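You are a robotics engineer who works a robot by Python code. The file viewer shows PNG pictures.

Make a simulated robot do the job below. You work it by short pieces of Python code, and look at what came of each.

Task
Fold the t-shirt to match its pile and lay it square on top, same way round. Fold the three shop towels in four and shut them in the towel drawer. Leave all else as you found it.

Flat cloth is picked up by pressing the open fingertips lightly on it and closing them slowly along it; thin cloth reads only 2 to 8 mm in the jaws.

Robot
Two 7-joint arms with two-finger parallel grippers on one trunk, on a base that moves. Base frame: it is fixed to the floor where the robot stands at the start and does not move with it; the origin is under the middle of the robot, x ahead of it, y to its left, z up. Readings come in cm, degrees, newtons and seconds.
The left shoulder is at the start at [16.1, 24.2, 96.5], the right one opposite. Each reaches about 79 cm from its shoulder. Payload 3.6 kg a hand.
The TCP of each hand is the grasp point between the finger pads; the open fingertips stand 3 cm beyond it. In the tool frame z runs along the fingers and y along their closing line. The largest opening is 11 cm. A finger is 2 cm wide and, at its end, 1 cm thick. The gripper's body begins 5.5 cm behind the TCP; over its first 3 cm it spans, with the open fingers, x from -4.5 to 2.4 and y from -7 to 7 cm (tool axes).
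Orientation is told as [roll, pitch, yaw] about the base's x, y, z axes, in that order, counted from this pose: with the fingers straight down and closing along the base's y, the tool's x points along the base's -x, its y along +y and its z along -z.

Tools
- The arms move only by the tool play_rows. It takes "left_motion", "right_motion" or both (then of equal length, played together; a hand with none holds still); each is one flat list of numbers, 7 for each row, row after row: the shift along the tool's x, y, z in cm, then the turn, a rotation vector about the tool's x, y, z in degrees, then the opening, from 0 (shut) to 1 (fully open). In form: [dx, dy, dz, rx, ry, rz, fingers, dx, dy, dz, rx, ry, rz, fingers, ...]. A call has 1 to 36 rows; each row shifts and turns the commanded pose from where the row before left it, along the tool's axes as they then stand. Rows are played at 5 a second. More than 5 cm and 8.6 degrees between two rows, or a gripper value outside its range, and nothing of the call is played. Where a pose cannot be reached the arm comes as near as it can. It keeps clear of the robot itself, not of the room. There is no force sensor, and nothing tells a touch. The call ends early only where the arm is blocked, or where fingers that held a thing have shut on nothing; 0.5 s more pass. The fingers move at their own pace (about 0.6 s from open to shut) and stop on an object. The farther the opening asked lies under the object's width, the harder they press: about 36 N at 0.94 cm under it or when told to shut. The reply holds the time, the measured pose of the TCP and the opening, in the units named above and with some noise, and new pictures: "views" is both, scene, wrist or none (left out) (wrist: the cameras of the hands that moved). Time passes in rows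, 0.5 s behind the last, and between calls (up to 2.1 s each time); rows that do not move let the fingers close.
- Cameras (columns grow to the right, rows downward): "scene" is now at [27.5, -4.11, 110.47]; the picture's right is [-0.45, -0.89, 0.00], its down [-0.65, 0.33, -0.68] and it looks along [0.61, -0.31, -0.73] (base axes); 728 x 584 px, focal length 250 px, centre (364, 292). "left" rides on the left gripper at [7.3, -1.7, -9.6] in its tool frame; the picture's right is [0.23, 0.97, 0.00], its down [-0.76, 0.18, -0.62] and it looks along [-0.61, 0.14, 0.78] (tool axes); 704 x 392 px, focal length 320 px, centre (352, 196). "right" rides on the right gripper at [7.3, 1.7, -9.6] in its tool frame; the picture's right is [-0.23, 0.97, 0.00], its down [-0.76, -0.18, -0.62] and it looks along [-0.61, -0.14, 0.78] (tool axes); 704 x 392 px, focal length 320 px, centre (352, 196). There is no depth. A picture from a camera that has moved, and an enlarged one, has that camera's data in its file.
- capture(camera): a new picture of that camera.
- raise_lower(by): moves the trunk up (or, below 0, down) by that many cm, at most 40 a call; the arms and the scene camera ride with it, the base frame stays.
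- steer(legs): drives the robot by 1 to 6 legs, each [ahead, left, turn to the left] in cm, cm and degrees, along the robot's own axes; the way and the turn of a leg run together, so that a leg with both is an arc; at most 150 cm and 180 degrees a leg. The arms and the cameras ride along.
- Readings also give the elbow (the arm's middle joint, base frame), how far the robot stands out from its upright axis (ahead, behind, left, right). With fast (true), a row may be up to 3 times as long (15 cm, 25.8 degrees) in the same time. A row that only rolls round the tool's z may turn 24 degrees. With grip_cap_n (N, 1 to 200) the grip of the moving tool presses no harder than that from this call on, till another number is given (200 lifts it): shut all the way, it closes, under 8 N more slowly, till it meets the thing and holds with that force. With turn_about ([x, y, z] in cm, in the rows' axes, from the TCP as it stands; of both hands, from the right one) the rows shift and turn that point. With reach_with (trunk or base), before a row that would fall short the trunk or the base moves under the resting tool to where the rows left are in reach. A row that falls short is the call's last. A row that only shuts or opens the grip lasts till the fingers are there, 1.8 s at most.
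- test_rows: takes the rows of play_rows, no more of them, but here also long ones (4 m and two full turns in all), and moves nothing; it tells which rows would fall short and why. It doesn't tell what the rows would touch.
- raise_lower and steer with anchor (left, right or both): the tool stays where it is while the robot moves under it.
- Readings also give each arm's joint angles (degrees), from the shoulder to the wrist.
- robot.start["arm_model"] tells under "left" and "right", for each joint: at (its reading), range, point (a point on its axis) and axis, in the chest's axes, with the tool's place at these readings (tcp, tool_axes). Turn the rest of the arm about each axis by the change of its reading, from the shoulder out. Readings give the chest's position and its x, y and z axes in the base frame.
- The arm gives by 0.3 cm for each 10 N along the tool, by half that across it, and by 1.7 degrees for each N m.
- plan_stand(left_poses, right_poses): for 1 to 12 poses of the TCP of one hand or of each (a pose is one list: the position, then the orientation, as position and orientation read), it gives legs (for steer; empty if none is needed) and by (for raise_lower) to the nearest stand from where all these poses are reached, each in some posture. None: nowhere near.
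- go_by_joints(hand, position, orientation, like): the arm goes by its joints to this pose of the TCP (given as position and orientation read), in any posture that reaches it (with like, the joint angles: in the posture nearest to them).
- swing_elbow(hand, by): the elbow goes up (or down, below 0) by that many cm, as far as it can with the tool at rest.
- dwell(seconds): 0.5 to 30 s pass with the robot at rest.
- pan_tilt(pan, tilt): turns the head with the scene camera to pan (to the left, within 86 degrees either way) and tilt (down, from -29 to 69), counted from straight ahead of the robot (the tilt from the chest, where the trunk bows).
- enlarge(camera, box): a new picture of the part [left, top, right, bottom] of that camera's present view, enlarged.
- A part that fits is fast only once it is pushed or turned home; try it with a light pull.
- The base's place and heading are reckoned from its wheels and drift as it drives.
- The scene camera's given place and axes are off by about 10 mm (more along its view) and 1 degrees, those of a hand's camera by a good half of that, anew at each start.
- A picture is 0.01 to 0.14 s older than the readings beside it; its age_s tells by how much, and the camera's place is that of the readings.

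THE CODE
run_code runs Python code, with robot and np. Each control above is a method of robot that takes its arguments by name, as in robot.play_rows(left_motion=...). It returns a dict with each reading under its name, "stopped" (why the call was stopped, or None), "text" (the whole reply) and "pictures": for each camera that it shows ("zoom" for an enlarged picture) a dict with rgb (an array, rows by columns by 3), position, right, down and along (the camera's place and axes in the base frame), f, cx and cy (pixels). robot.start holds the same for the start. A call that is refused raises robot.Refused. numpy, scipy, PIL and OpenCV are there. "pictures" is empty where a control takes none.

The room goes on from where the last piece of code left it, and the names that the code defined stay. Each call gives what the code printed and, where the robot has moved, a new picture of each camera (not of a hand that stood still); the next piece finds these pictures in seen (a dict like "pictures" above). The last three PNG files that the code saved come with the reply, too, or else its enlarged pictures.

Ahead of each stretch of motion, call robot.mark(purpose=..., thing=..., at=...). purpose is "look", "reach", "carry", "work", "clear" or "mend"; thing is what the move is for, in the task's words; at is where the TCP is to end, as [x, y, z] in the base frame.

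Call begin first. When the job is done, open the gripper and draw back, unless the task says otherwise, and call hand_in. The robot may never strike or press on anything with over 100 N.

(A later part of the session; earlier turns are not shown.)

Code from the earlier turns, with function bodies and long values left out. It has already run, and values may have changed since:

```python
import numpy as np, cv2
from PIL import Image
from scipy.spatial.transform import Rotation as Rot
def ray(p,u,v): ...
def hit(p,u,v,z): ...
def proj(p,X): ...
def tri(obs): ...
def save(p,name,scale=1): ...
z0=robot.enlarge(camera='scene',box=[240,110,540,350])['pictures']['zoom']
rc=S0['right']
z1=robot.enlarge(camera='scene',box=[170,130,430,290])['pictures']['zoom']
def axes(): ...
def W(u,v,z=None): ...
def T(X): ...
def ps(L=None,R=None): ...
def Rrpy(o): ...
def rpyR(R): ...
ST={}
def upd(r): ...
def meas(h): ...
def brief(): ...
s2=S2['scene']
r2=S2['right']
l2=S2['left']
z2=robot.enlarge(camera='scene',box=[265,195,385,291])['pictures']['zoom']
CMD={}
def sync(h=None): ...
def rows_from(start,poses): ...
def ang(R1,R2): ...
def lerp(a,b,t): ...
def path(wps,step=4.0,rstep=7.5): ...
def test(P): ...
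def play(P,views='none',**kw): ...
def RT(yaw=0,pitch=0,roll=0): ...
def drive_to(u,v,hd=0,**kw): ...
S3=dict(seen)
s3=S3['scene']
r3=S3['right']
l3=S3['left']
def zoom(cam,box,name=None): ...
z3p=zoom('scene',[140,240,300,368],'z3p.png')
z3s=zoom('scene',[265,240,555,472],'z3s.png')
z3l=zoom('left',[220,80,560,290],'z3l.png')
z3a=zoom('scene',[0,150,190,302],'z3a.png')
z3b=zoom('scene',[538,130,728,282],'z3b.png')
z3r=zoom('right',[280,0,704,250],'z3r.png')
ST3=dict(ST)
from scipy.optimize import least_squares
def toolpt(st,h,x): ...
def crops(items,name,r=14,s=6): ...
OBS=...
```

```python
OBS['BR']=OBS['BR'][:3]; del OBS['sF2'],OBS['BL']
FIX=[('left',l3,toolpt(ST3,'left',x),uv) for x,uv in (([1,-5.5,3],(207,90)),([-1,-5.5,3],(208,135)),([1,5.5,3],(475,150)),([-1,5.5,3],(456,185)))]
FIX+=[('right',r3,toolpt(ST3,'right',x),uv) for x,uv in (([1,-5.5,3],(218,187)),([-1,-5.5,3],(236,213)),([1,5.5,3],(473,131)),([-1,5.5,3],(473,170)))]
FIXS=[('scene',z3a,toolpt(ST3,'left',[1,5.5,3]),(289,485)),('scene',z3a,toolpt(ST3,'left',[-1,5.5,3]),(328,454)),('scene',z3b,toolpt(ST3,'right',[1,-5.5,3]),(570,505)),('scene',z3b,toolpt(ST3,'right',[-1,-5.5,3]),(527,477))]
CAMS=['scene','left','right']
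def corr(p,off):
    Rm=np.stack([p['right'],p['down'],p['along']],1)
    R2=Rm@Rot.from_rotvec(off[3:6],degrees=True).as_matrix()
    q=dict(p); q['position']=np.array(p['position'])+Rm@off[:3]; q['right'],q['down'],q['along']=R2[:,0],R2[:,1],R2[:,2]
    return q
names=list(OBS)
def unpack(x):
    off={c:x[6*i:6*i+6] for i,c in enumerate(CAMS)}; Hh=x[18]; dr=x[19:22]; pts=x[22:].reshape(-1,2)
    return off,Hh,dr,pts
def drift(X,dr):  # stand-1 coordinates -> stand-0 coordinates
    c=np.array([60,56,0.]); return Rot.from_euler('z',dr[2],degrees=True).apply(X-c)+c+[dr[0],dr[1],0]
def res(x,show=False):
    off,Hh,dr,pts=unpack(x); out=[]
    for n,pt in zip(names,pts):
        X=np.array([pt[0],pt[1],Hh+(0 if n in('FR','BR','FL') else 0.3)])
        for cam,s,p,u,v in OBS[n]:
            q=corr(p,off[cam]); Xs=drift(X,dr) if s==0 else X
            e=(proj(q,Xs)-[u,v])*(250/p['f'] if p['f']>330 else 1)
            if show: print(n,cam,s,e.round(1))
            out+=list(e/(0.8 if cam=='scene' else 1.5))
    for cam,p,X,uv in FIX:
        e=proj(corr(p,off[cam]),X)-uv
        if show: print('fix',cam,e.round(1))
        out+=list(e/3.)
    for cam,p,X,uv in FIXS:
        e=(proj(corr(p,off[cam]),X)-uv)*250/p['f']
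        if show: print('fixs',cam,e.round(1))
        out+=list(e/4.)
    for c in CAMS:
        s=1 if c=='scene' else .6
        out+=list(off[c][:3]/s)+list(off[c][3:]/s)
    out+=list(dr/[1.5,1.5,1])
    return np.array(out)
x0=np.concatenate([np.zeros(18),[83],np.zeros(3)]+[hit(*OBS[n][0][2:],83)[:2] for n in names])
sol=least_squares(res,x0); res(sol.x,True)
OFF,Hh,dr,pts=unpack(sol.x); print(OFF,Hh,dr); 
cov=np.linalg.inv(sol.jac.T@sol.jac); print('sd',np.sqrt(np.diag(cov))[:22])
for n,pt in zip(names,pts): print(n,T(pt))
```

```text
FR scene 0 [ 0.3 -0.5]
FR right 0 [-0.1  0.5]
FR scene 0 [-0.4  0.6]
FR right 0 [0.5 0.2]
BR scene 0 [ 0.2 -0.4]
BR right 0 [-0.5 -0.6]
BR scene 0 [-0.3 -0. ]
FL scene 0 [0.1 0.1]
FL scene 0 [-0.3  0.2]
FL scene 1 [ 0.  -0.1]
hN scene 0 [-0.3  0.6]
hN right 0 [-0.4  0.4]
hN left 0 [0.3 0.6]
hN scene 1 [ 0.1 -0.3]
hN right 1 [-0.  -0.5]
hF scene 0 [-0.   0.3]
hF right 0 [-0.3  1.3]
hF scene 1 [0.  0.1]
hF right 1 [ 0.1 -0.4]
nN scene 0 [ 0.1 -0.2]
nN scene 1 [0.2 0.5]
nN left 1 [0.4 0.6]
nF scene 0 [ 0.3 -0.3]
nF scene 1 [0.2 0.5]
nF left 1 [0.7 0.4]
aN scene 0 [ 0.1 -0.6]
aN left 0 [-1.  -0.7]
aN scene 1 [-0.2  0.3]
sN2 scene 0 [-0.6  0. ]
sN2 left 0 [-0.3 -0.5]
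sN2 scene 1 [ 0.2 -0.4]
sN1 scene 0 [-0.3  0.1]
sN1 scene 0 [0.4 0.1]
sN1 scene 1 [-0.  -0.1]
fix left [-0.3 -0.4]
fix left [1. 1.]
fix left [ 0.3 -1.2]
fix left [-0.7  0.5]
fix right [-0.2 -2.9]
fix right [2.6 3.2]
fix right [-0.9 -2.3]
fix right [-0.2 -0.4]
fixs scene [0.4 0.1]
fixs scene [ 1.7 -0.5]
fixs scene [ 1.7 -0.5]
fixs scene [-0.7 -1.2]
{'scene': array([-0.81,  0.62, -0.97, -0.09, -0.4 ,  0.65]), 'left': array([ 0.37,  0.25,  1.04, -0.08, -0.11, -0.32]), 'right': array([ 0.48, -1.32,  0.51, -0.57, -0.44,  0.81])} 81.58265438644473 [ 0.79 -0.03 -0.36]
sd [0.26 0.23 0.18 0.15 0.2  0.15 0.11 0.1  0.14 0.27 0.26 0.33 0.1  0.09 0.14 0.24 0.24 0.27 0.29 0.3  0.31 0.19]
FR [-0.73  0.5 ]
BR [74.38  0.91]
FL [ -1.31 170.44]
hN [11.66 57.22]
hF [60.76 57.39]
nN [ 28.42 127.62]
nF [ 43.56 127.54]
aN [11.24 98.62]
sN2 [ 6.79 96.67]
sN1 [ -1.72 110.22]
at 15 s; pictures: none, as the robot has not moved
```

```python
H=float(Hh); pFR=pts[names.index('FR')]; pFL=pts[names.index('FL')]
O=pFR.copy(); d=pFL-pFR; TH=np.arctan2(-d[0],d[1]); print(np.degrees(TH),O)
def C(p,cam): return corr(p,OFF[cam])
def HT(p,cam,u,v,dz=0.3): return T(hit(C(p,cam),u,v,H+dz))
def ortho(p,cam,u0,u1,v0,v1,dz=0.3,s=8,name=None,grid=5,marks=()):
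    q=C(p,cam)
    us=np.arange(u1,u0,-1/s); vs=np.arange(v1,v0,-1/s)
    U,V=axes(); G=O+us[:,None,None]*U+vs[None,:,None]*V
    X=np.concatenate([G,np.full(G.shape[:2]+(1,),H+dz)],-1)
    uv=proj(q,X).astype(np.float32)
    im=cv2.remap(np.ascontiguousarray(p['rgb']),uv[...,0],uv[...,1],cv2.INTER_CUBIC)
    if grid:
        ov=im.copy()
        for u in range(int(np.ceil(u0/grid)*grid),int(u1)+1,grid):
            y=int(round((u1-u)*s)); cv2.line(ov,(0,y),(im.shape[1],y),(255,255,255),1)
        for v in range(int(np.ceil(v0/grid)*grid),int(v1)+1,grid):
            x=int(round((v1-v)*s)); cv2.line(ov,(x,0),(x,im.shape[0]),(255,255,255),1)
        im=cv2.addWeighted(im,.8,ov,.2,0)
        for u in range(int(np.ceil(u0/grid)*grid),int(u1)+1,grid):
            cv2.putText(im,str(u),(1,int((u1-u)*s)+4),0,.38,(255,255,0),1)
        for v in range(int(np.ceil(v0/grid)*grid),int(v1)+1,grid):
            cv2.putText(im,str(v),(int((v1-v)*s)-10,10),0,.38,(0,255,255),1)
    for m in marks: cv2.circle(im,(int((v1-m[1])*s),int((u1-m[0])*s)),3,(255,0,255),-1)
    if name: Image.fromarray(im).save(name)
    return im
SH={}
for n,(u,v) in dict(sN1=(141,557),sN2=(298,448),aN=(276,399),hN=(698,391),hF=(528,82),aF=(262,85),sF2=(271,65),sF1=(195,39),shF=(113,102),nF=(53,166),nN=(24,259),shN=(51,364)).items():
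    SH[n]=HT(z3s,'scene',u,v); print(n,SH[n])
for n,a,b in (('pile top FR',(603,108),(181,329)),('top FL',(288,107),(398,367)),('top neckR',(356,454),(315,72)),('top neckL',(117,455),(474,110)),('top NR',(487,391),(232,100)),('bot neckR',(369,500),(319,49)),('bot NR',(490,441),(238,72)),('bot FR',(619,155),(183,298))):
    X,e=tri([(C(z3p,'scene'),*a),(C(z3l,'left'),*b)]); print(n,T(X),np.round(e,1))
ortho(z3l,'left',20,72,125,175,dz=4.5,s=14,name='o1.png')
ortho(z3p,'scene',20,72,125,175,dz=4.5,s=14,name='o2.png')
ortho(s3,'scene',-5,80,0,175,s=6,name='o3.png',grid=10);
```

```text
-24.205135462720754 [ 45.24 -46.84]
sN1 [ -0.63 109.72  81.88]
sN2 [ 7.77 96.2  81.88]
aN [12.39 98.03 81.88]
hN [12.52 56.75 81.88]
hF [61.78 56.66 81.88]
aF [62.14 98.11 81.88]
sF2 [67.36 96.51 81.88]
sF1 [ 75.25 109.28  81.88]
shF [ 58.55 120.88  81.88]
nF [ 45.02 127.04  81.88]
nN [ 29.61 127.06  81.88]
shN [ 16.39 120.93  81.88]
pile top FR [ 61.44 134.44  87.84] [0.9 0.7]
top FL [ 62.9  161.33  87.36] [1.7 1.2]
top neckR [ 28.01 141.51  85.9 ] [0.6 0.5]
top neckL [ 27.97 155.91  86.38] [1.5 0.9]
top NR [ 32.43 134.99  86.08] [5.3 3.8]
bot neckR [ 27.44 141.93  82.04] [1.2 0.7]
bot NR [ 30.96 135.17  83.08] [2.1 1.5]
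bot FR [ 60.84 134.03  83.51] [0.2 0.1]
at 15 s; pictures: o1.png, o2.png, o3.png
```

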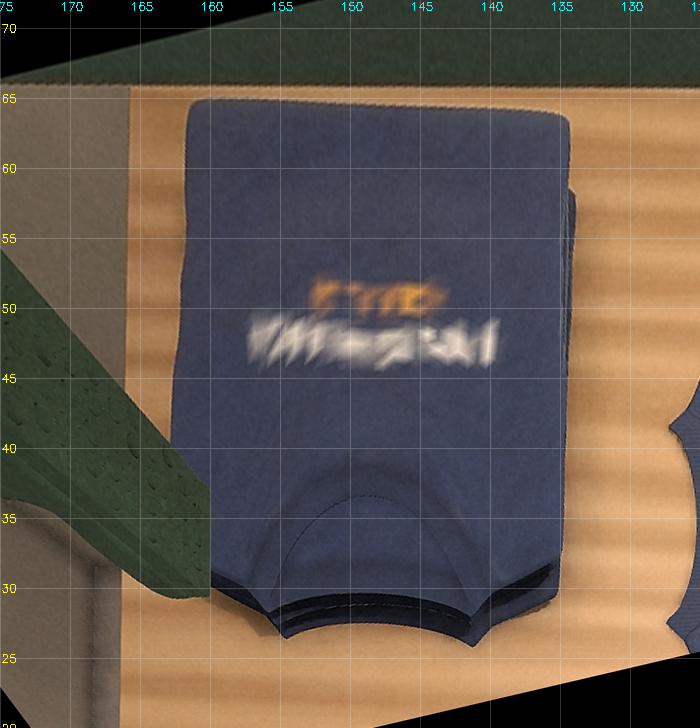

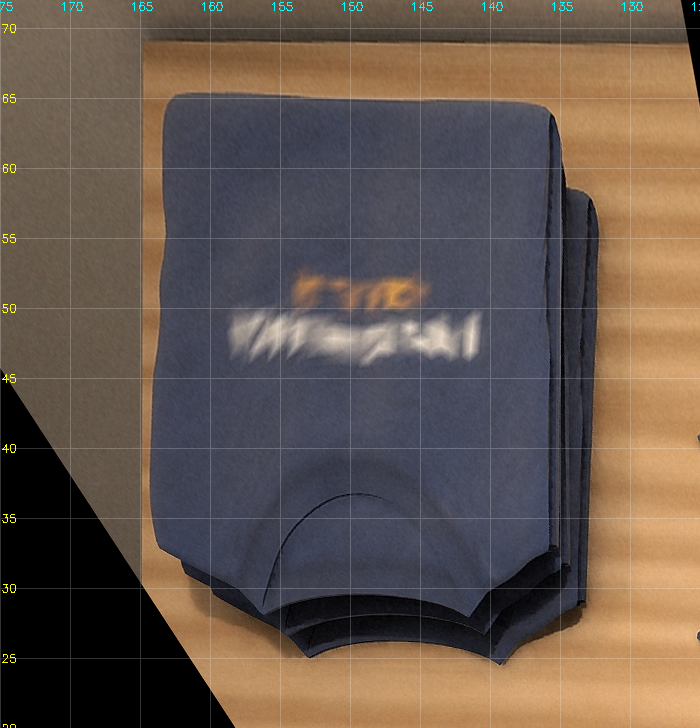

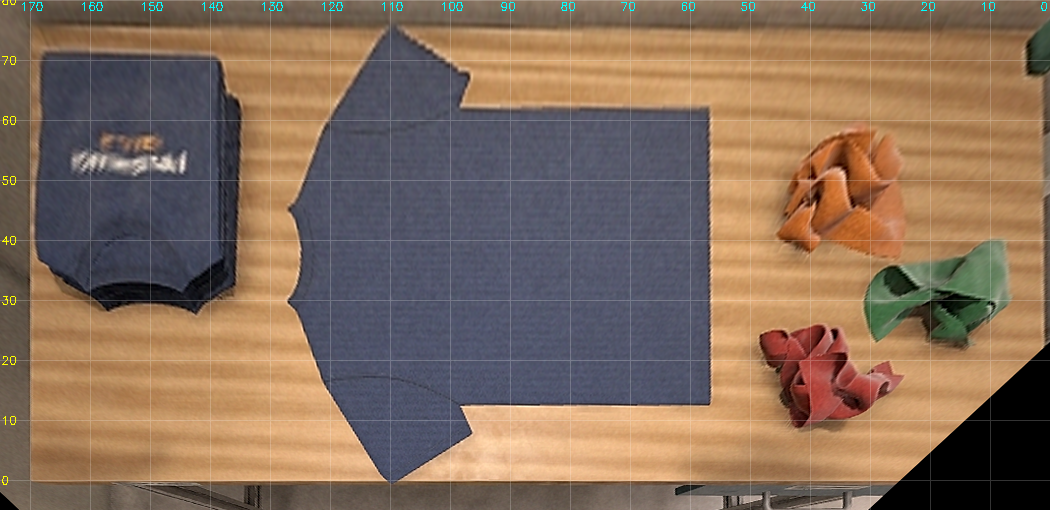

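```python
AM=robot.start['arm_model']
def fk_chest(h,q,full=False):
    m=AM[h]; Rm=np.eye(3); t=np.zeros(3); pts=[];axs=[]
    for i in range(7):
        a=np.array(m['axis'][i]); p=np.array(m['point'][i])
        pts.append(Rm@p+t); axs.append(Rm@a)
        Ri=Rot.from_rotvec(a/np.linalg.norm(a)*np.radians(q[i]-m['at'][i])).as_matrix()
        t=Rm@(p-Ri@p)+t; Rm=Rm@Ri
    P=Rm@np.array(m['tcp'])+t; R=Rm@np.array(m['tool_axes']).T
    return (P,R,np.array(pts),np.array(axs)) if full else (P,R)
def chest(): return np.array(ST['chest position']),np.array(ST['chest axes']).T
for h in('left','right'):
    cp,cR=chest(); P,R=fk_chest(h,ST[h+'_joint angles']); print(h,cp+cR@P-meas(h)[0],ang(cR@R,meas(h)[1]))
def virt(poses,u,v,hd=0,dz=0):
    """poses as they would be relative to the robot if it stood at (u,v,hd)"""
    x,y,h=ST['robot x, y, heading']; Rz=Rot.from_euler('z',h-(np.degrees(TH)+hd),degrees=True).as_matrix(); b=W(u,v,0)
    return [(Rz@(p-b)+[x,y,-dz],Rz@R,g) for p,R,g in poses]
def vtest(wps,u,v,hd=0,dz=0):
    kw={h+'_motion':rows_from(CMD[h],virt(wps[h],u,v,hd,dz)) for h in wps}
    try: print((u,v,hd),robot.test_rows(**kw)['text'])
    except robot.Refused as e: print('ref',e)
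def PT(u,v,z,yaw=0,pitch=0,roll=0,g=0.):
    """pose from the fingertips' place; z above the table; pitch>0: fingers point to the robot, roll>0: fingers point left"""
    R=RT(yaw,pitch,roll); return (W(u,v,H+z)-3*R[:,2],R,g)
print(T(O.tolist()+[0])*0, RT(0,30)[:,2]@np.r_[axes()[0],0], RT(0,0,30)[:,2]@np.r_[axes()[1],0])
for yl,yr in ((-90,90),(90,-90)):
  for bu in (-28,-33):
    L=[PT(4.2,109.3,8,yl),PT(4.2,109.3,0,yl),PT(-14,109.3,3,yl),PT(-7,109.3,12,yl),PT(4,109.3,16,yl,10),PT(14,109.3,11,yl,25),PT(21,109.3,2,yl,35)]
    R=[PT(14.5,58.7,8,yr),PT(14.5,58.7,0,yr),PT(-4,58.7,2,yr),PT(-1,58.7,5,yr),PT(4,58.7,7,yr,15),PT(8,58.7,5,yr,30),PT(11,58.7,2,yr,45)]
    print(yl,yr); vtest({'left':L,'right':R},bu,84)
```

```text
left [-0.04  0.06 -0.02] 0.03618409354842313
right [-0.08  0.05  0.04] 0.03748664714188889
[0. 0. 0.] -0.49999999999999994 0.49999999999999994
-90 90
(-28, 84, 0) left hand would fall short: row 3, 4, 5, 7 (row 3: joint 4 at its end (1 is at the shoulder); short by 3.3 cm and 0.0 degrees; the last pose is in reach with the trunk moved by -10.0 cm; with reach_with the robot looks for a place from which the rows are in reach)
right hand would fall short: row 2, 3, 4, 6, 7 (row 2: joint 1, 2 at its end (1 is at the shoulder); short by 7.1 cm and 0.0 degrees; another posture of the arm reaches the last pose; with reach_with the robot looks for a place from which the rows are in reach)
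-90 90
(-33, 84, 0) left hand would fall short: row 4, 7 (row 4: joint 4 at its end (1 is at the shoulder); short by 9.3 cm and 0.0 degrees; the last pose is in reach with the trunk moved by -20.0 cm; with reach_with the robot looks for a place from which the rows are in reach)
right hand would fall short: row 1, 2, 3, 4, 5, 6, 7 (row 1: joint 1, 2 at its end (1 is at the shoulder); short by 1.8 cm and 4.0 degrees; the last pose is in reach with the trunk moved by -10.0 cm; with reach_with the robot looks for a place from which the rows are in reach)
90 -90
(-28, 84, 0) left hand would fall short: row 1, 2, 3, 4, 5, 7 (row 1: joint 3, 7 at its end (1 is at the shoulder); short by 4.0 cm and 10.0 degrees; the last pose is in reach with the trunk moved by -10.0 cm; with reach_with the robot looks for a place from which the rows are in reach)
right hand would fall short: row 2, 3, 4, 5, 6, 7 (row 2: joint 1, 2 at its end (1 is at the shoulder); short by 7.1 cm and 0.0 degrees; another posture of the arm reaches the last pose; with reach_with the robot looks for a place from which the rows are in reach)
90 -90
(-33, 84, 0) left hand would fall short: row 1, 2, 3, 4, 5, 7 (row 1: joint 3, 7 at its end (1 is at the shoulder); short by 1.4 cm and 4.0 degrees; the last pose is in reach with the trunk moved by -20.0 cm; with reach_with the robot looks for a place from which the rows are in reach)
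right hand would fall short: row 1, 2, 3, 4, 5, 6, 7 (row 1: joint 1, 2 at its end (1 is at the shoulder); short by 1.8 cm and 4.0 degrees; the last pose is in reach with the trunk moved by -10.0 cm; with reach_with the robot looks for a place from which the rows are in reach)
at 15 s; pictures: scene
```

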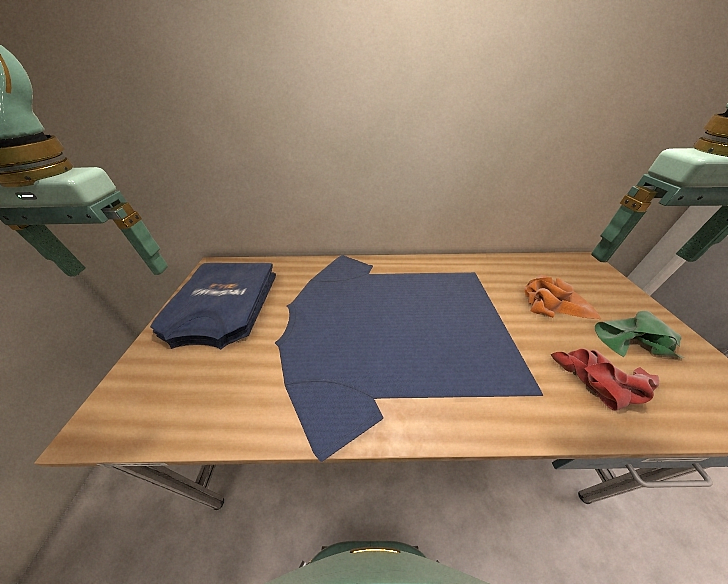

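```python
def rodr(a,th):
    K=np.array([[0,-a[2],a[1]],[a[2],0,-a[0]],[-a[1],a[0],0]]); return np.eye(3)+np.sin(th)*K+(1-np.cos(th))*K@K
MM={h:dict(a=np.array(AM[h]['axis'])/np.linalg.norm(AM[h]['axis'],axis=1)[:,None],p=np.array(AM[h]['point']),at=np.array(AM[h]['at']),rg=np.array(AM[h]['range']),tcp=np.array(AM[h]['tcp']),R=np.array(AM[h]['tool_axes']).T) for h in AM}
def fk(h,q):
    m=MM[h]; Rm=np.eye(3); t=np.zeros(3); pts=np.zeros((7,3)); axs=np.zeros((7,3)); d=np.radians(q-m['at'])
    for i in range(7):
        pts[i]=Rm@m['p'][i]+t; axs[i]=Rm@m['a'][i]; Ri=rodr(m['a'][i],d[i]); t=Rm@(m['p'][i]-Ri@m['p'][i])+t; Rm=Rm@Ri
    return Rm@m['tcp']+t,Rm@m['R'],pts,axs
def ik(h,P,R,q0,it=60,ns=0.0):
    q=np.array(q0,float); rg=MM[h]['rg']; mid=rg.mean(1); hw=(rg[:,1]-rg[:,0])/2
    for k in range(it):
        p,Rm,pts,axs=fk(h,q); e=np.r_[P-p,20*Rot.from_matrix(R@Rm.T).as_rotvec()]
        if np.linalg.norm(e)<0.03 and (ns==0 or k>6): break
        J=np.vstack([np.cross(axs,p-pts).T,20*axs.T]); Ji=J.T@np.linalg.inv(J@J.T+0.5*np.eye(6))
        dq=Ji@e
        if ns and k<7: dq+=(np.eye(7)-Ji@J)@(-ns*((q-mid)/hw)**5)
        dq=np.degrees(dq); dq*=min(1,20/np.abs(dq).max()); q=np.clip(q+dq,rg[:,0]+1,rg[:,1]-1)
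    return q,np.linalg.norm(e)
def margin(h,q): rg=MM[h]['rg']; return np.minimum(q-rg[:,0],rg[:,1]-q)
def chest_at(u,v,hd,z):
    x=np.interp(z,[97.2,127.2,140],[14.4,3.1,1]); b=np.interp(z,[97.2,127.2,140],[23.5,4.7,0])
    Rz=Rot.from_euler('z',np.degrees(TH)+hd,degrees=True).as_matrix()
    return W(u,v,z)+Rz@[x,0,0],Rz@Rot.from_euler('y',b,degrees=True).as_matrix()
def sols(h,pose,ch,n=40,seed=0):
    rng=np.random.default_rng(seed); rg=MM[h]['rg']; cp,cR=ch; out=[]
    for i in range(n):
        q,e=ik(h,cR.T@(pose[0]-cp),cR.T@pose[1],rng.uniform(rg[:,0],rg[:,1]),ns=0.3)
        if e<0.1: out.append((margin(h,q).min(),q,T(cp+cR@fk(h,q)[2][3])))
    out.sort(key=lambda a:-a[0]); return out
def track(h,poses,ch,q0,show=True):
    cp,cR=ch; q=np.array(q0,float); worst=99
    for P,R,g in poses:
        q,e=ik(h,cR.T@(P-cp),cR.T@R,q,ns=0.15); m=margin(h,q); worst=min(worst,m.min() if e<0.2 else -e)
        if show: print('  ',T(P).round(0),q.round(0),'e%.1f'%e,'m%.0f j%d'%(m.min(),m.argmin()+1),'elb',T(cp+cR@fk(h,q)[2][3]).round(0))
    return worst,q
ch=chest_at(-28,84,0,117)
for h,pose in (('right',PT(14.5,58.7,0,0)),('left',PT(14.5,109.3,0,0))):
    print(h)
    for m,q,el in sols(h,pose,ch,30)[:14]: print(round(m),q.round(0),el.round(0))
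```

```text
right
23 [  75.   57.  -84.  118. -140.   99. -149.] [ -2.  35. 108.]
9 [-57. 138.  34. 118. 101. -55.  83.] [  4.  40. 123.]
8 [  32.   35.  -25.  118.  112. -156.  107.] [-7. 43. 93.]
7 [ -56.  140.   32.  118. -107.   52. -125.] [  5.  41. 124.]
5 [-54. 142.  30. 118. 101. -49.  82.] [  5.  42. 125.]
2 [  48.   50.  -50.  118. -162.  123. -169.] [ -5.  37. 101.]
1 [  48.   50.  -50.  118. -163.  123. -170.] [ -5.  37. 100.]
1 [ 123.   42. -146.  118. -108.   54. -125.] [  4.  40. 124.]
1 [-65. 132.  46. 118. 100. -66.  86.] [  3.  38. 120.]
left
23 [  75.   57.  -84.  118. -140.   99. -149.] [ -2. 133. 108.]
9 [-57. 138.  34. 118. 101. -55.  84.] [  4. 128. 123.]
8 [  32.   35.  -25.  118.  112. -156.  107.] [ -7. 125.  93.]
7 [ -56.  140.   32.  118. -107.   52. -125.] [  5. 127. 124.]
5 [-54. 142.  30. 118. 102. -50.  82.] [  5. 126. 125.]
2 [  48.   50.  -50.  118. -162.  123. -169.] [ -5. 131. 101.]
1 [  48.   50.  -50.  118. -163.  123. -170.] [ -5. 131. 100.]
1 [ 123.   42. -146.  118. -108.   54. -125.] [  4. 128. 124.]
1 [-65. 132.  46. 118. 100. -66.  86.] [  3. 130. 120.]
at 15 s; pictures: none, as the robot has not moved
```

```python
def dense(wps,step=5,rstep=12):
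    out=[wps[0]]
    for a,b in zip(wps,wps[1:]):
        k=max(1,int(np.ceil(np.linalg.norm(b[0]-a[0])/step)),int(np.ceil(ang(a[1],b[1])/rstep))); out+=[lerp(a,b,(j+1)/k) for j in range(k)]
    return out
def best(h,wps,ch,n=24,k=5):
    D=dense(wps); res_=[]; seenq=[]
    for m,q,el in sols(h,wps[0],ch,n):
        if any(np.abs(q-s).max()<25 for s in seenq): continue
        seenq.append(q); w,qe=track(h,D,ch,q,False); res_.append((w,q,qe))
    res_.sort(key=lambda a:-a[0]); return res_[:k]
import time; t0=time.time()
for z in (117,127):
  for bu in (-25,-32):
    ch=chest_at(bu,84,0,z)
    for yl in (-90,90):
        L=[PT(4.2,109.3,8,yl),PT(4.2,109.3,0,yl),PT(-14,109.3,3,yl),PT(-7,109.3,12,yl),PT(4,109.3,16,yl,10),PT(14,109.3,11,yl,25),PT(21,109.3,2,yl,35)]
        R=[PT(14.5,58.7,8,-yl),PT(14.5,58.7,0,-yl),PT(-4,58.7,2,-yl),PT(-1,58.7,5,-yl),PT(4,58.7,7,-yl,15),PT(8,58.7,5,-yl,30),PT(11,58.7,2,-yl,45)]
        for h,w in (('left',L),('right',R)):
            print(z,bu,yl,h,[(round(a,1),b.round(0).tolist()) for a,b,c in best(h,w,ch,k=2)])
print(time.time()-t0)
```

```text
117 -25 -90 left []
117 -25 -90 right [(np.float64(-13.2), [47.0, 50.0, -37.0, 129.0, 132.0, -152.0, 33.0]), (np.float64(-13.4), [53.0, 54.0, -44.0, 129.0, -163.0, 140.0, 97.0])]
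117 -25 90 left []
117 -25 90 right [(np.float64(-13.0), [49.0, 51.0, -39.0, 129.0, 129.0, -148.0, -150.0]), (np.float64(-13.6), [71.0, 61.0, -66.0, 129.0, -144.0, 120.0, -66.0])]
117 -32 -90 left [(np.float64(-18.8), [139.0, 52.0, -146.0, 136.0, -110.0, 67.0, 145.0]), (np.float64(-18.8), [48.0, 56.0, -41.0, 136.0, -163.0, 141.0, 100.0])]
117 -32 -90 right [(np.float64(-3.5), [54.0, 42.0, -39.0, 113.0, 129.0, -154.0, 25.0]), (np.float64(-3.6), [62.0, 48.0, -49.0, 113.0, -163.0, 138.0, 90.0])]
117 -32 90 left [(np.float64(-18.8), [139.0, 52.0, -146.0, 136.0, -110.0, 67.0, -35.0]), (np.float64(-18.8), [113.0, 64.0, -116.0, 136.0, -124.0, 91.0, -45.0])]
117 -32 90 right [(np.float64(-3.3), [55.0, 43.0, -39.0, 113.0, 128.0, -152.0, -156.0]), (np.float64(-3.7), [78.0, 54.0, -71.0, 113.0, -142.0, 117.0, -73.0])]
127 -25 -90 left [(np.float64(-11.3), [4.0, 33.0, -16.0, 135.0, 109.0, -163.0, 22.0]), (np.float64(-11.5), [12.0, 48.0, -30.0, 135.0, 98.0, -135.0, 13.0])]
127 -25 -90 right [(np.float64(4.5), [35.0, 45.0, -43.0, 114.0, 98.0, -126.0, 3.0]), (np.float64(4.5), [22.0, 29.0, -22.0, 114.0, 104.0, -156.0, 10.0])]
127 -25 90 left [(np.float64(-12.1), [21.0, 56.0, -42.0, 135.0, 94.0, -122.0, -168.0]), (np.float64(-12.6), [109.0, 52.0, -144.0, 135.0, -134.0, 63.0, -20.0])]
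127 -25 90 right [(np.float64(-0.7), [112.0, 41.0, -144.0, 114.0, -110.0, 54.0, -36.0]), (np.float64(-1.0), [53.0, 53.0, -67.0, 114.0, -151.0, 107.0, -68.0])]
127 -32 -90 left [(np.float64(-6.6), [37.0, 52.0, -51.0, 121.0, -163.0, 118.0, 105.0]), (np.float64(-6.6), [113.0, 43.0, -146.0, 121.0, -117.0, 54.0, 152.0])]
127 -32 -90 right [(np.float64(14.8), [64.0, 47.0, -75.0, 97.0, 100.0, -102.0, -10.0]), (np.float64(14.8), [45.0, 39.0, -46.0, 97.0, 97.0, -124.0, -7.0])]
127 -32 90 left [(np.float64(-6.6), [48.0, 57.0, -66.0, 121.0, -153.0, 108.0, -65.0]), (np.float64(-6.6), [110.0, 46.0, -142.0, 121.0, -119.0, 58.0, -30.0])]
127 -32 90 right [(np.float64(13.3), [110.0, 34.0, -143.0, 97.0, -93.0, 53.0, -51.0]), (np.float64(11.5), [61.0, 46.0, -70.0, 97.0, -147.0, 105.0, -75.0])]
8.852365970611572
at 15 s; pictures: none, as the robot has not moved
```

```python
def famA(h,wps,ch,yaw_out):
    cp,cR=ch; D=dense(wps,6,15); bestw=(-99,None)
    for q0 in ([45,42,-50,105,98,-120,yaw_out],[70,50,-80,105,100,-100,yaw_out]):
        q,e=ik(h,cR.T@(D[0][0]-cp),cR.T@D[0][1],q0,ns=0.3)
        if e>0.2: continue
        w,_=track(h,D,ch,q,False)
        if w>bestw[0]: bestw=(w,q)
    return bestw
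L=[PT(4.2,109.3,8,-90),PT(4.2,109.3,0,-90),PT(-14,109.3,3,-90,20),PT(-7,109.3,12,-90,20),PT(4,109.3,16,-90,20),PT(14,109.3,11,-90,25),PT(21,109.3,2,-90,30)]
R=[PT(14.5,58.7,8,90),PT(14.5,58.7,0,90),PT(-4,58.7,2,90,15),PT(-1,58.7,5,90,20),PT(4,58.7,7,90,25),PT(8,58.7,5,90,35),PT(11,58.7,2,90,45)]
for z in (122,127,133):
  for bv in (70,77,84):
    print(z,bv,[(bu,round(famA('left',L,chest_at(bu,bv,0,z),0)[0]),round(famA('right',R,chest_at(bu,bv,0,z),0)[0])) for bu in (-20,-24,-28,-32)])
```

```text
122 70 [(-20, -5, 4), (-24, -1, 9), (-28, 5, 12), (-32, -3, 9)]
122 77 [(-20, -99, -2), (-24, -7, 4), (-28, -2, 10), (-32, 0, 8)]
122 84 [(-20, -99, -3), (-24, -99, 2), (-28, -4, 9), (-32, 1, 9)]
127 70 [(-20, 2, 13), (-24, 7, 19), (-28, -2, 20), (-32, -6, -2)]
127 77 [(-20, -5, 8), (-24, 1, 14), (-28, 7, 19), (-32, -5, 8)]
127 84 [(-20, -99, 7), (-24, -2, 13), (-28, 4, 19), (-32, -5, 15)]
133 70 [(-20, 10, 25), (-24, -2, 27), (-28, -4, -3), (-32, -9, -7)]
133 77 [(-20, 4, 21), (-24, 0, 26), (-28, -5, -1), (-32, -9, -6)]
133 84 [(-20, 1, 20), (-24, 7, 25), (-28, -4, 0), (-32, -8, -6)]
at 15 s; pictures: none, as the robot has not moved
```

```python
robot.mark(purpose='reach',thing='t-shirt, near sleeve and hem corner',at=list(PT(14.5,58.7,9)[0]))
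drive_to(-27,75)
def gbj(h,pose,like=None):
    kw=dict(hand=h,position=[float(x) for x in pose[0]],orientation=[float(x) for x in rpyR(pose[1])])
    if like is not None: kw['like']=[float(x) for x in like]
    r=upd(robot.go_by_joints(**kw)); sync(h); return r
ch=chest()
pr=PT(14.7,58.9,12,90,g=1); pl=PT(4.3,109.2,12,-90,g=1)
qr,e=ik('right',ch[1].T@(pr[0]-ch[0]),ch[1].T@pr[1],[50,50,-55,115,105,-115,0],ns=0.1); print(qr,e)
ql,e=ik('left',ch[1].T@(pl[0]-ch[0]),ch[1].T@pl[1],[50,50,-55,115,105,-115,0],ns=0.1); print(ql,e)
test(path({'left':[pl]},4.5))
brief()
```

```text
[  59.62   38.44  -68.02  110.47  105.64 -120.72   16.53] 0.0013985755586033348
[  34.76   77.12  -50.01  130.95   99.72 -100.21   -8.7 ] 0.0009404931958824112
TEST n=13: every row is in reach
t 17.4 stopped None
left T [ 14.88 111.57 124.05] o [-0.3, -0.4, -23.8] w 10.99 q [136.5, 64.1, -113.3, 103.3, 153.8, -124.5, 81.0] elb [ -9.34 126.31 136.89]
right T [ 15.65  37.62 125.21] o [0.2, 0.5, -23.8] w 10.99 q [-11.7, 140.5, 11.9, 99.0, 163.9, -89.5, 41.6] elb [-12.08  31.67 149.7 ]
base [51.49, 32.44, -23.9] [-26.8   74.87] chest [-23.82  75.29 127.2 ] bow 4.7 travel [-38.6, 37.8] out [48.0, 32.0, 58.0, 51.0]
at 17 s; pictures: scene, right, left
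```

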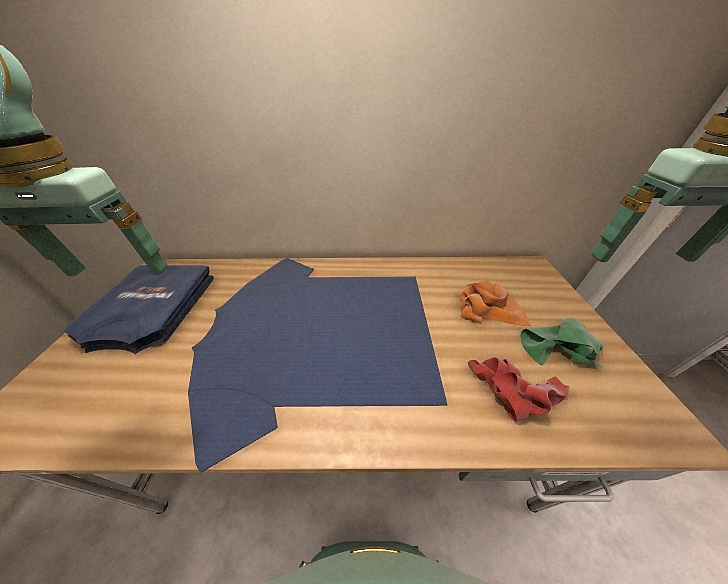

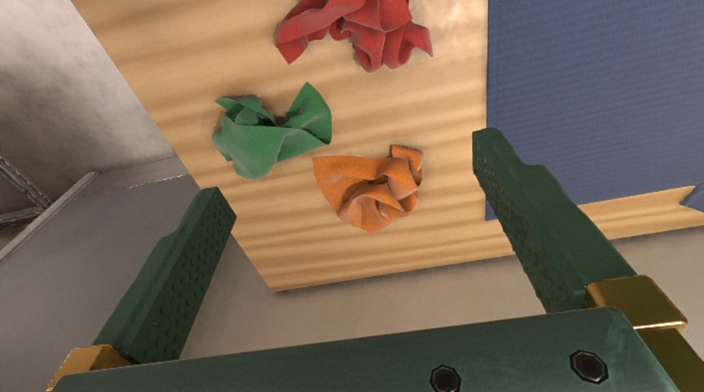

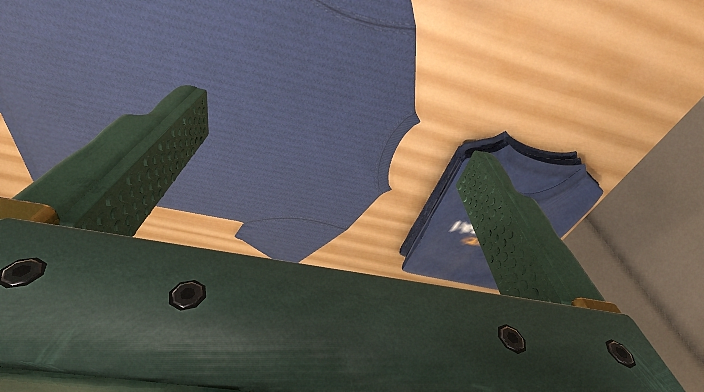

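```python
from scipy.ndimage import map_coordinates, gaussian_filter1d
def register(p,apply=True,show=True):
    global O,TH
    q=C(p,'scene'); im=p['rgb'].astype(float); wood=im[...,0]-im[...,2]
    obs=[]
    for kind,line in (('F',[(0,v) for v in np.arange(3,168,2.)]),('B',[(75,v) for v in np.arange(3,168,2.)]),('R',[(u,0) for u in np.arange(3,73,1.5)]),('L',[(u,170) for u in np.arange(3,73,1.5)])):
        n={'F':(-1,0),'B':(1,0),'R':(0,-1),'L':(0,1)}[kind]; s=np.arange(-3,3.01,.1)
        for u,v in line:
            X=np.array([W(u+n[0]*t,v+n[1]*t) for t in s]); 
            if ((X-q['position'])@q['along']).min()<5: continue
            uv=proj(q,X)
            if uv.min()<2 or uv[:,0].max()>im.shape[1]-3 or uv[:,1].max()>im.shape[0]-3: continue
            f=map_coordinates(wood,[uv[:,1]-.5,uv[:,0]-.5],order=1); g=-np.gradient(gaussian_filter1d(f,1.5))
            if f[:8].mean()<60 or f[-6:].mean()>50: continue
            if kind=='F':
                b=map_coordinates(im[...,0],[uv[:,1]-.5,uv[:,0]-.5],order=1); lv=b[:10].mean()
                idx=np.where(b<lv*0.83)[0]
                if len(idx)==0: continue
                i=idx[0]
            else: i=g.argmax()
            obs.append((kind,u+n[0]*s[i],v+n[1]*s[i]))
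    def rs(x):
        o=[]
        for k,u,v in obs:
            a=np.radians(x[2]); uu=(u-37)*np.cos(a)+(v-85)*np.sin(a)+37-x[0]; vv=-(u-37)*np.sin(a)+(v-85)*np.cos(a)+85-x[1]
            o.append({'F':uu,'B':(uu-75)*.4,'R':vv*.7,'L':(vv-170)*.7}[k])
        return np.r_[o,x*0.05]
    x=least_squares(rs,np.zeros(3),loss='soft_l1',f_scale=.2).x; r=rs(x)[:-3]; ks=np.array([o[0] for o in obs])
    if show: print('reg',x,{k:(int((ks==k).sum()),round(float(np.median(r[ks==k])),2)) for k in 'FBRL' if (ks==k).any()})
    if apply:
        a=np.radians(x[2]); c=np.array([x[0]-37,x[1]-85]); uv=np.array([[np.cos(a),-np.sin(a)],[np.sin(a),np.cos(a)]])@c+[37,85]
        O=W(*uv)[:2]; TH+=a
    return x
S4=dict(seen)
register(s3,False); register(S4['scene'])
ortho(S4['scene'],'scene',-5,80,0,175,s=6,name='o3.png',grid=10);
for n,(u,v) in dict(sN1=(201,471),hN=(447,405),hF=(416,277),sF1=(287,258)).items(): print(n,HT(S4['scene'],'scene',u,v),SH[n])
```

```text
reg [-0.1   0.44  0.08] {'F': (66, -0.04), 'B': (74, 0.18), 'R': (27, 0.18), 'L': (22, -0.23)}
reg [-0.04  0.75  0.21] {'F': (65, -0.05), 'B': (74, 0.19), 'R': (44, -0.0), 'L': (10, -0.01)}
sN1 [ -0.31 109.42  81.88] [ -0.63 109.72  81.88]
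hN [12.67 56.37 81.88] [12.52 56.75 81.88]
hF [61.65 56.21 81.88] [61.78 56.66 81.88]
sF1 [ 75.45 109.1   81.88] [ 75.25 109.28  81.88]
at 17 s; pictures: o3.png
```

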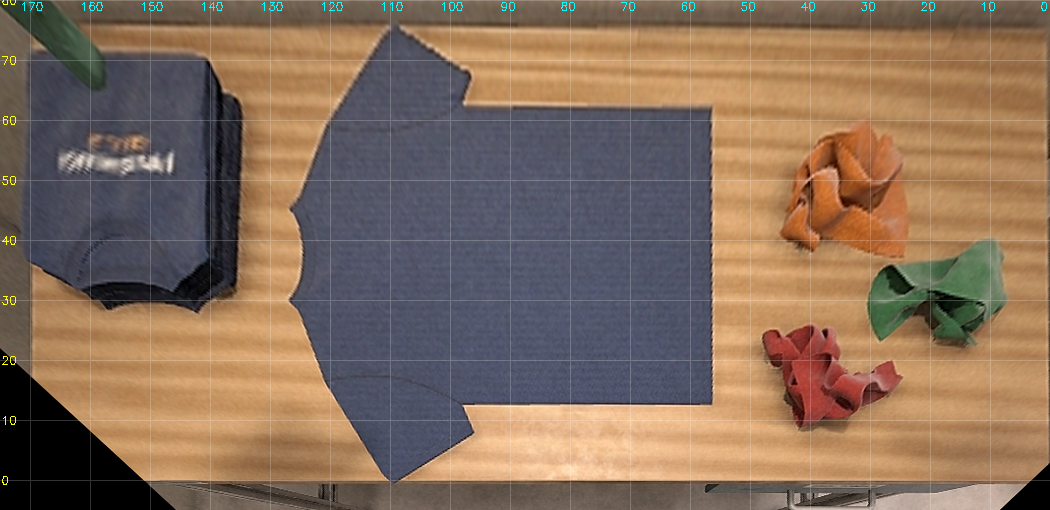

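```python
robot.mark(purpose='reach',thing='t-shirt, near hem corner',at=list(PT(14.7,58.6,14)[0]))
gbj('right',PT(14.7,58.6,14,90,g=1),like=qr)
robot.mark(purpose='reach',thing='t-shirt, near sleeve and hem corner',at=list(PT(4.3,109.2,4)[0]))
P=path({'left':[PT(4.5,109.2,4,-90,g=5/11)],'right':[PT(14.7,58.6,4,90,g=5/11)]},4.5)
r=test(P)
if 'every row' in r['text']: play(P)
brief()
```

```text
TEST n=13: every row is in reach
t 24.5 stopped None
left T [  4.59 109.06  88.57] o [0.0, 0.2, -114.1] w 4.99 q [83.2, 72.8, -118.4, 121.8, 82.8, -70.1, -13.5] elb [-10.75 127.87 123.39]
right T [14.69 58.52 88.63] o [0.3, -0.4, 66.2] w 4.99 q [51.9, 35.9, -70.4, 102.5, 90.9, -108.7, 5.4] elb [ -1.48  34.47 109.49]
base [51.5, 32.47, -23.9] [-26.81  74.39] chest [-23.81  74.69 127.2 ] bow 4.7 travel [-38.6, 37.8] out [47.0, 32.0, 60.0, 48.0]
at 25 s; pictures: scene, right, left
```

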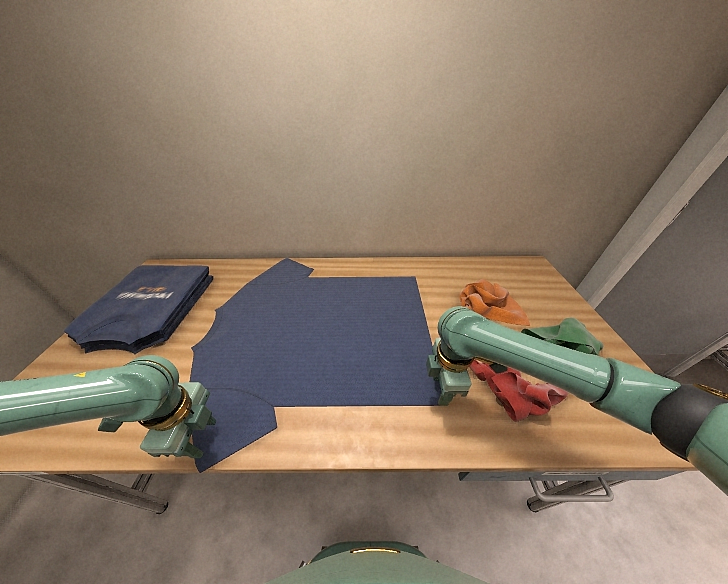

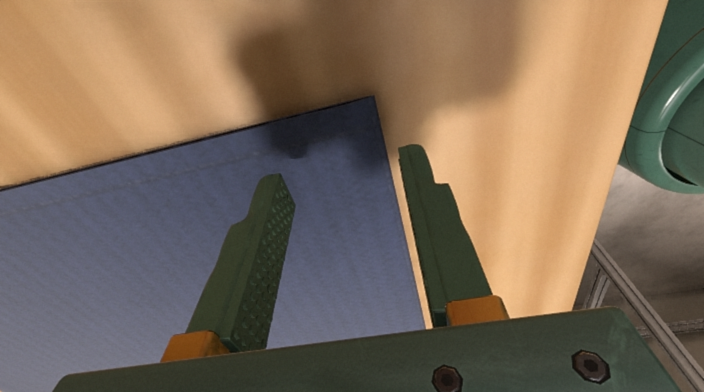

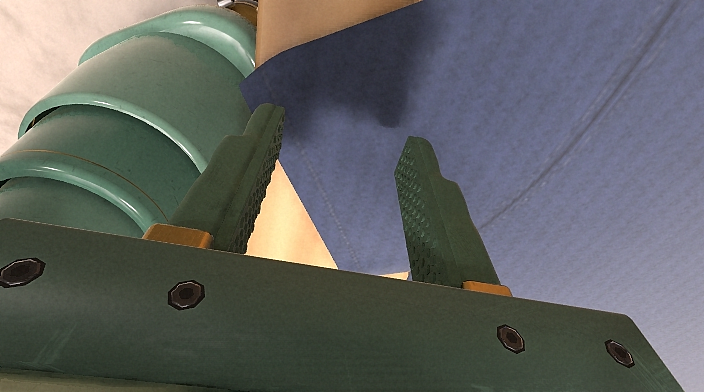

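```python
_C=C
def ortho(p,cam,u0,u1,v0,v1,dz=0.3,s=8,name=None,grid=5,marks=(),gain=1.0):
    q=C(p,cam)
    us=np.arange(u1,u0,-1/s); vs=np.arange(v1,v0,-1/s)
    U,V=axes(); G=O+us[:,None,None]*U+vs[None,:,None]*V
    X=np.concatenate([G,np.full(G.shape[:2]+(1,),H+dz)],-1)
    uv=(proj(q,X)-.5).astype(np.float32); uv[((X-q['position'])@q['along'])<1]=-99
    im=cv2.remap(np.ascontiguousarray(p['rgb']),uv[...,0],uv[...,1],cv2.INTER_CUBIC)
    if gain!=1: im=(255*(im/255.)**(1/gain)).astype(np.uint8)
    if grid:
        ov=im.copy()
        for u in range(int(np.ceil(u0/grid)*grid),int(u1)+1,grid):
            y=int(round((u1-u)*s)); cv2.line(ov,(0,y),(im.shape[1],y),(255,255,255),1)
        for v in range(int(np.ceil(v0/grid)*grid),int(v1)+1,grid):
            x=int(round((v1-v)*s)); cv2.line(ov,(x,0),(x,im.shape[0]),(255,255,255),1)
        im=cv2.addWeighted(im,.8,ov,.2,0)
        for u in range(int(np.ceil(u0/grid)*grid),int(u1)+1,grid):
            cv2.putText(im,str(u),(1,int((u1-u)*s)+4),0,.38,(255,255,0),1)
        for v in range(int(np.ceil(v0/grid)*grid),int(v1)+1,grid):
            cv2.putText(im,str(v),(int((v1-v)*s)-10,10),0,.38,(0,255,255),1)
    for m in marks: cv2.circle(im,(int((v1-m[1])*s),int((u1-m[0])*s)),3,(255,0,255),-1)
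    if name: Image.fromarray(im).save(name)
    return im
def tips(h):
    p,R=meas(h); w=ST[h+'_gripper_width']/2
    return [T(p+R@[x,s*y,3]) for s in(-1,1) for y in (w,w+1) for x in(-1,1)]
S5=dict(seen)
print('hN',HT(S5['right'],'right',374,96),'sN1',HT(S5['left'],'left',239,86))
print(T(tri([(C(S5['right'],'right'),374,96),(C(S4['scene'],'scene'),447,405)])[0]))
print(T(tri([(C(S5['left'],'left'),239,86),(C(S4['scene'],'scene'),201,471)])[0]))
a=ortho(S5['right'],'right',5,25,50,70,s=20,marks=tips('right')); b=ortho(S5['left'],'left',-5,15,100,120,s=20,marks=tips('left'))
Image.fromarray(np.hstack([b,a])).save('o.png')
```

```text
hN [12.77 56.83 81.88] sN1 [ -0.74 108.9   81.88]
[12.63 56.57 82.3 ]
[ -0.51 109.12  82.48]
at 25 s; pictures: o.png
```

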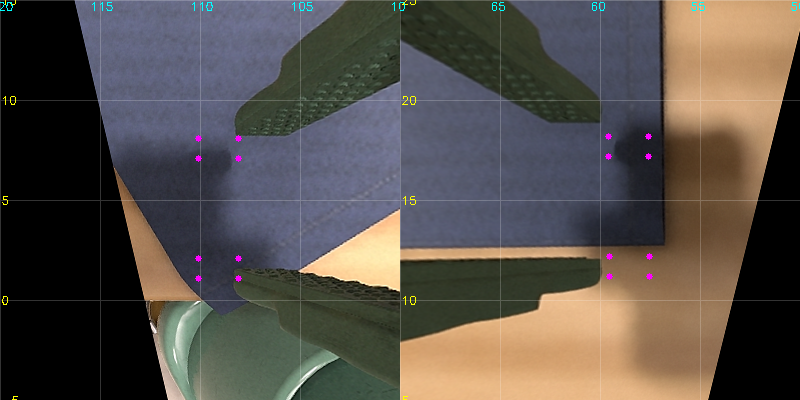

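```python
def give():
    print('give',{h:(meas(h)[0]-CMD[h][0]).round(2).tolist() for h in('left','right')},'tips z',{h:round(float((meas(h)[0]+3*meas(h)[1][:,2])[2]-H),2) for h in('left','right')},'w',ST['left_gripper_width'],ST['right_gripper_width'])
g=5/11
P=path({'left':[PT(4.3,109.0,1,-90,g=g),PT(4.3,109.0,0,-90,g=g)],'right':[PT(14.9,58.6,1,90,g=g),PT(14.9,58.6,0,90,g=g)]},[1.6,.5])
play(P); give()
```

```text
ERR left [-0.01 -0.19  0.59] 0.2
ERR right [-0.   -0.06  0.63] 0.7
give {'left': [-0.01, -0.19, 0.59], 'right': [-0.0, -0.06, 0.63]} tips z {'left': 0.59, 'right': 0.63} w 4.99 4.99
at 26 s; pictures: scene, right, left
```

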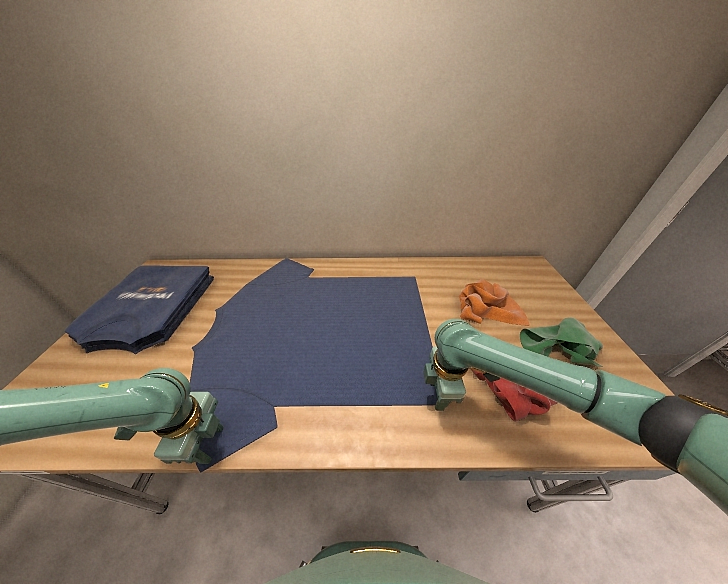

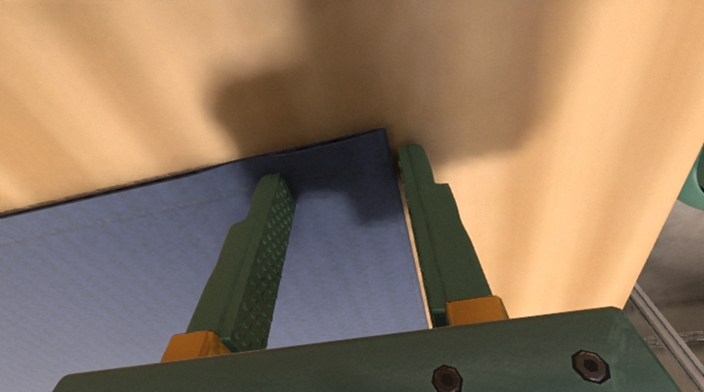

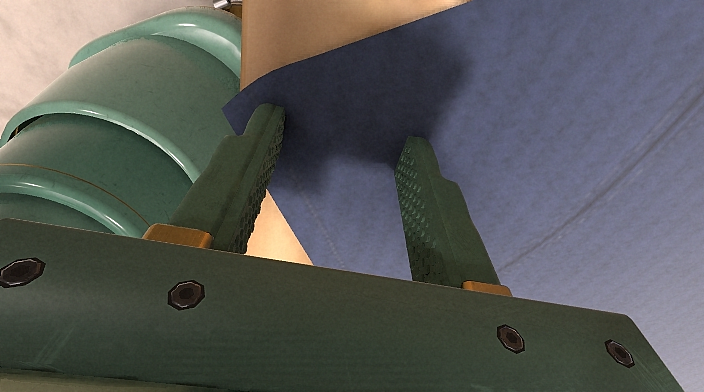

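```python
H=82.0
def closing(poses,n=8,gend=0.):
    return {h:[(p[0],p[1],p[2]+(gend-p[2])*(i+1)/n) for i in range(n)]+[(p[0],p[1],gend)] for h,p in poses.items()}
def cat(*Ps):
    return {h:sum((list(P[h]) for P in Ps),[]) for h in Ps[0]}
robot.mark(purpose='work',thing='t-shirt, pinch the near side',at=list(PT(14.9,58.6,0)[0]))
a={'left':PT(4.3,109.0,0,-90,g=g),'right':PT(14.9,58.6,0,90,g=g)}
play(cat({h:[a[h]] for h in a},closing(a,8))); give()
zoom('right',[220,80,500,236],'zr.png'); zoom('left',[200,40,480,196],'zl.png');
```

```text
give {'left': [-0.01, -0.15, 0.21], 'right': [0.05, -0.06, 0.27]} tips z {'left': 0.21, 'right': 0.27} w 0.38 0.67
at 43 s; pictures: scene, right, left, zr.png, zl.png
```

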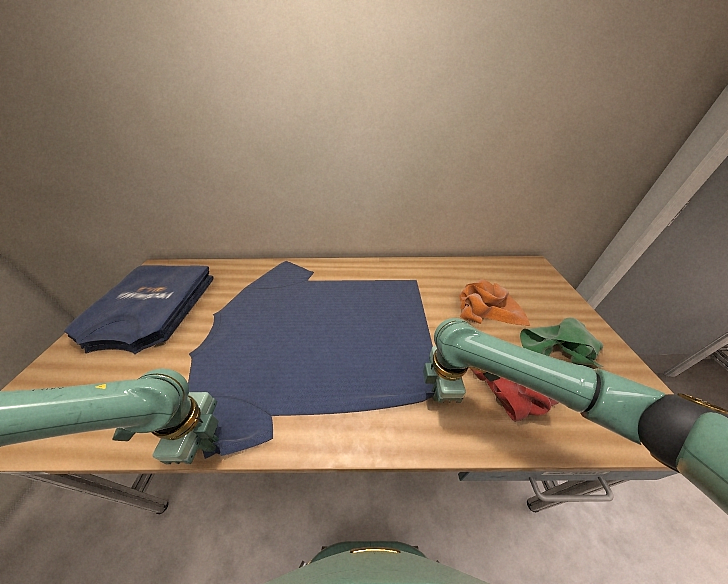

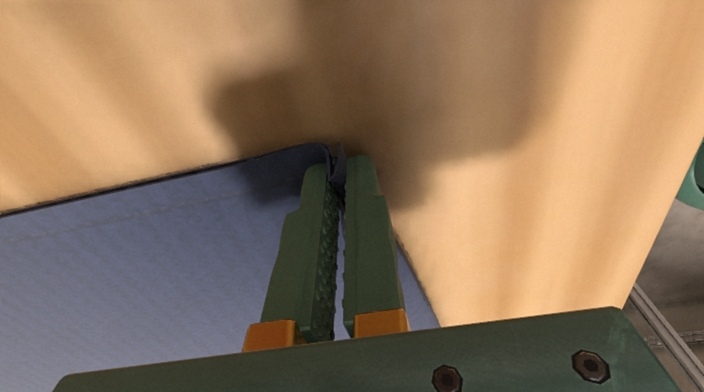

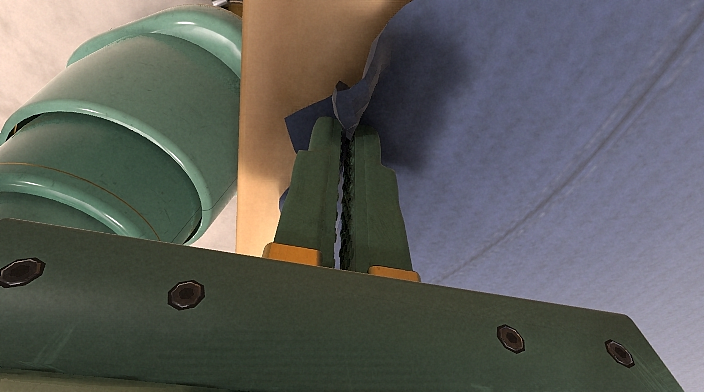

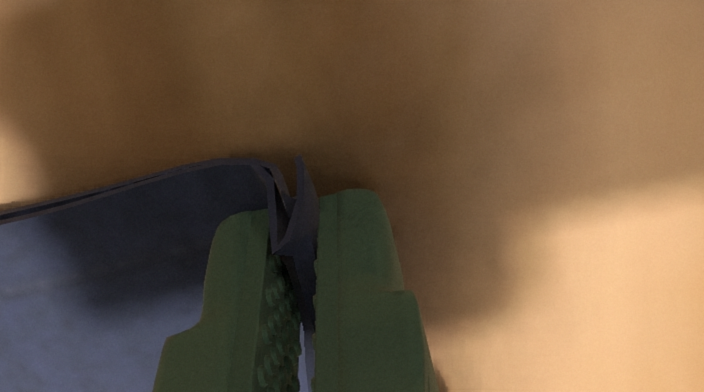

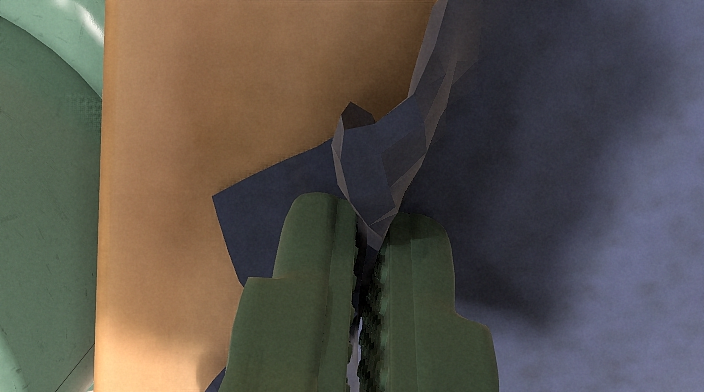

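```python
robot.mark(purpose='work',thing='t-shirt, draw it nearer and fold the near side in',at=list(PT(19.9,109,2,-90,30)[0]))
P=path({'left':[PT(2.5,109.0,1.2,-90,3),PT(-11,109,1.8,-90,18),PT(-13.3,109,2,-90,20)],'right':[PT(13.1,58.6,1.2,90,3),PT(-0.4,58.6,1.3,90,13),PT(-2.7,58.6,1.3,90,15)]},[2.5,2.5,1.2])
r=test(P)
if 'every row' in r['text']: play(P)
give(); brief()
```

```text
TEST n=9: every row is in reach
give {'left': [-0.08, -0.11, 0.05], 'right': [-0.05, -0.07, 0.15]} tips z {'left': 2.05, 'right': 1.45} w 0.38 0.38
t 45.5 stopped None
left T [-12.3  108.87  86.87] o [-20.2, 0.1, -114.1] w 0.38 q [75.1, 80.2, -127.1, 133.0, 84.4, -75.8, -9.7] elb [-15.38 129.19 122.91]
right T [-1.94 58.52 86.35] o [15.1, -0.3, 66.2] w 0.38 q [42.8, 43.3, -78.6, 121.7, 96.1, -110.9, 21.1] elb [ -6.16  31.17 108.09]
base [51.5, 32.47, -23.9] [-26.81  74.39] chest [-23.84  74.66 127.23] bow 4.7 travel [-38.6, 37.8] out [36.0, 32.0, 62.0, 50.0]
at 46 s; pictures: scene, right, left
```

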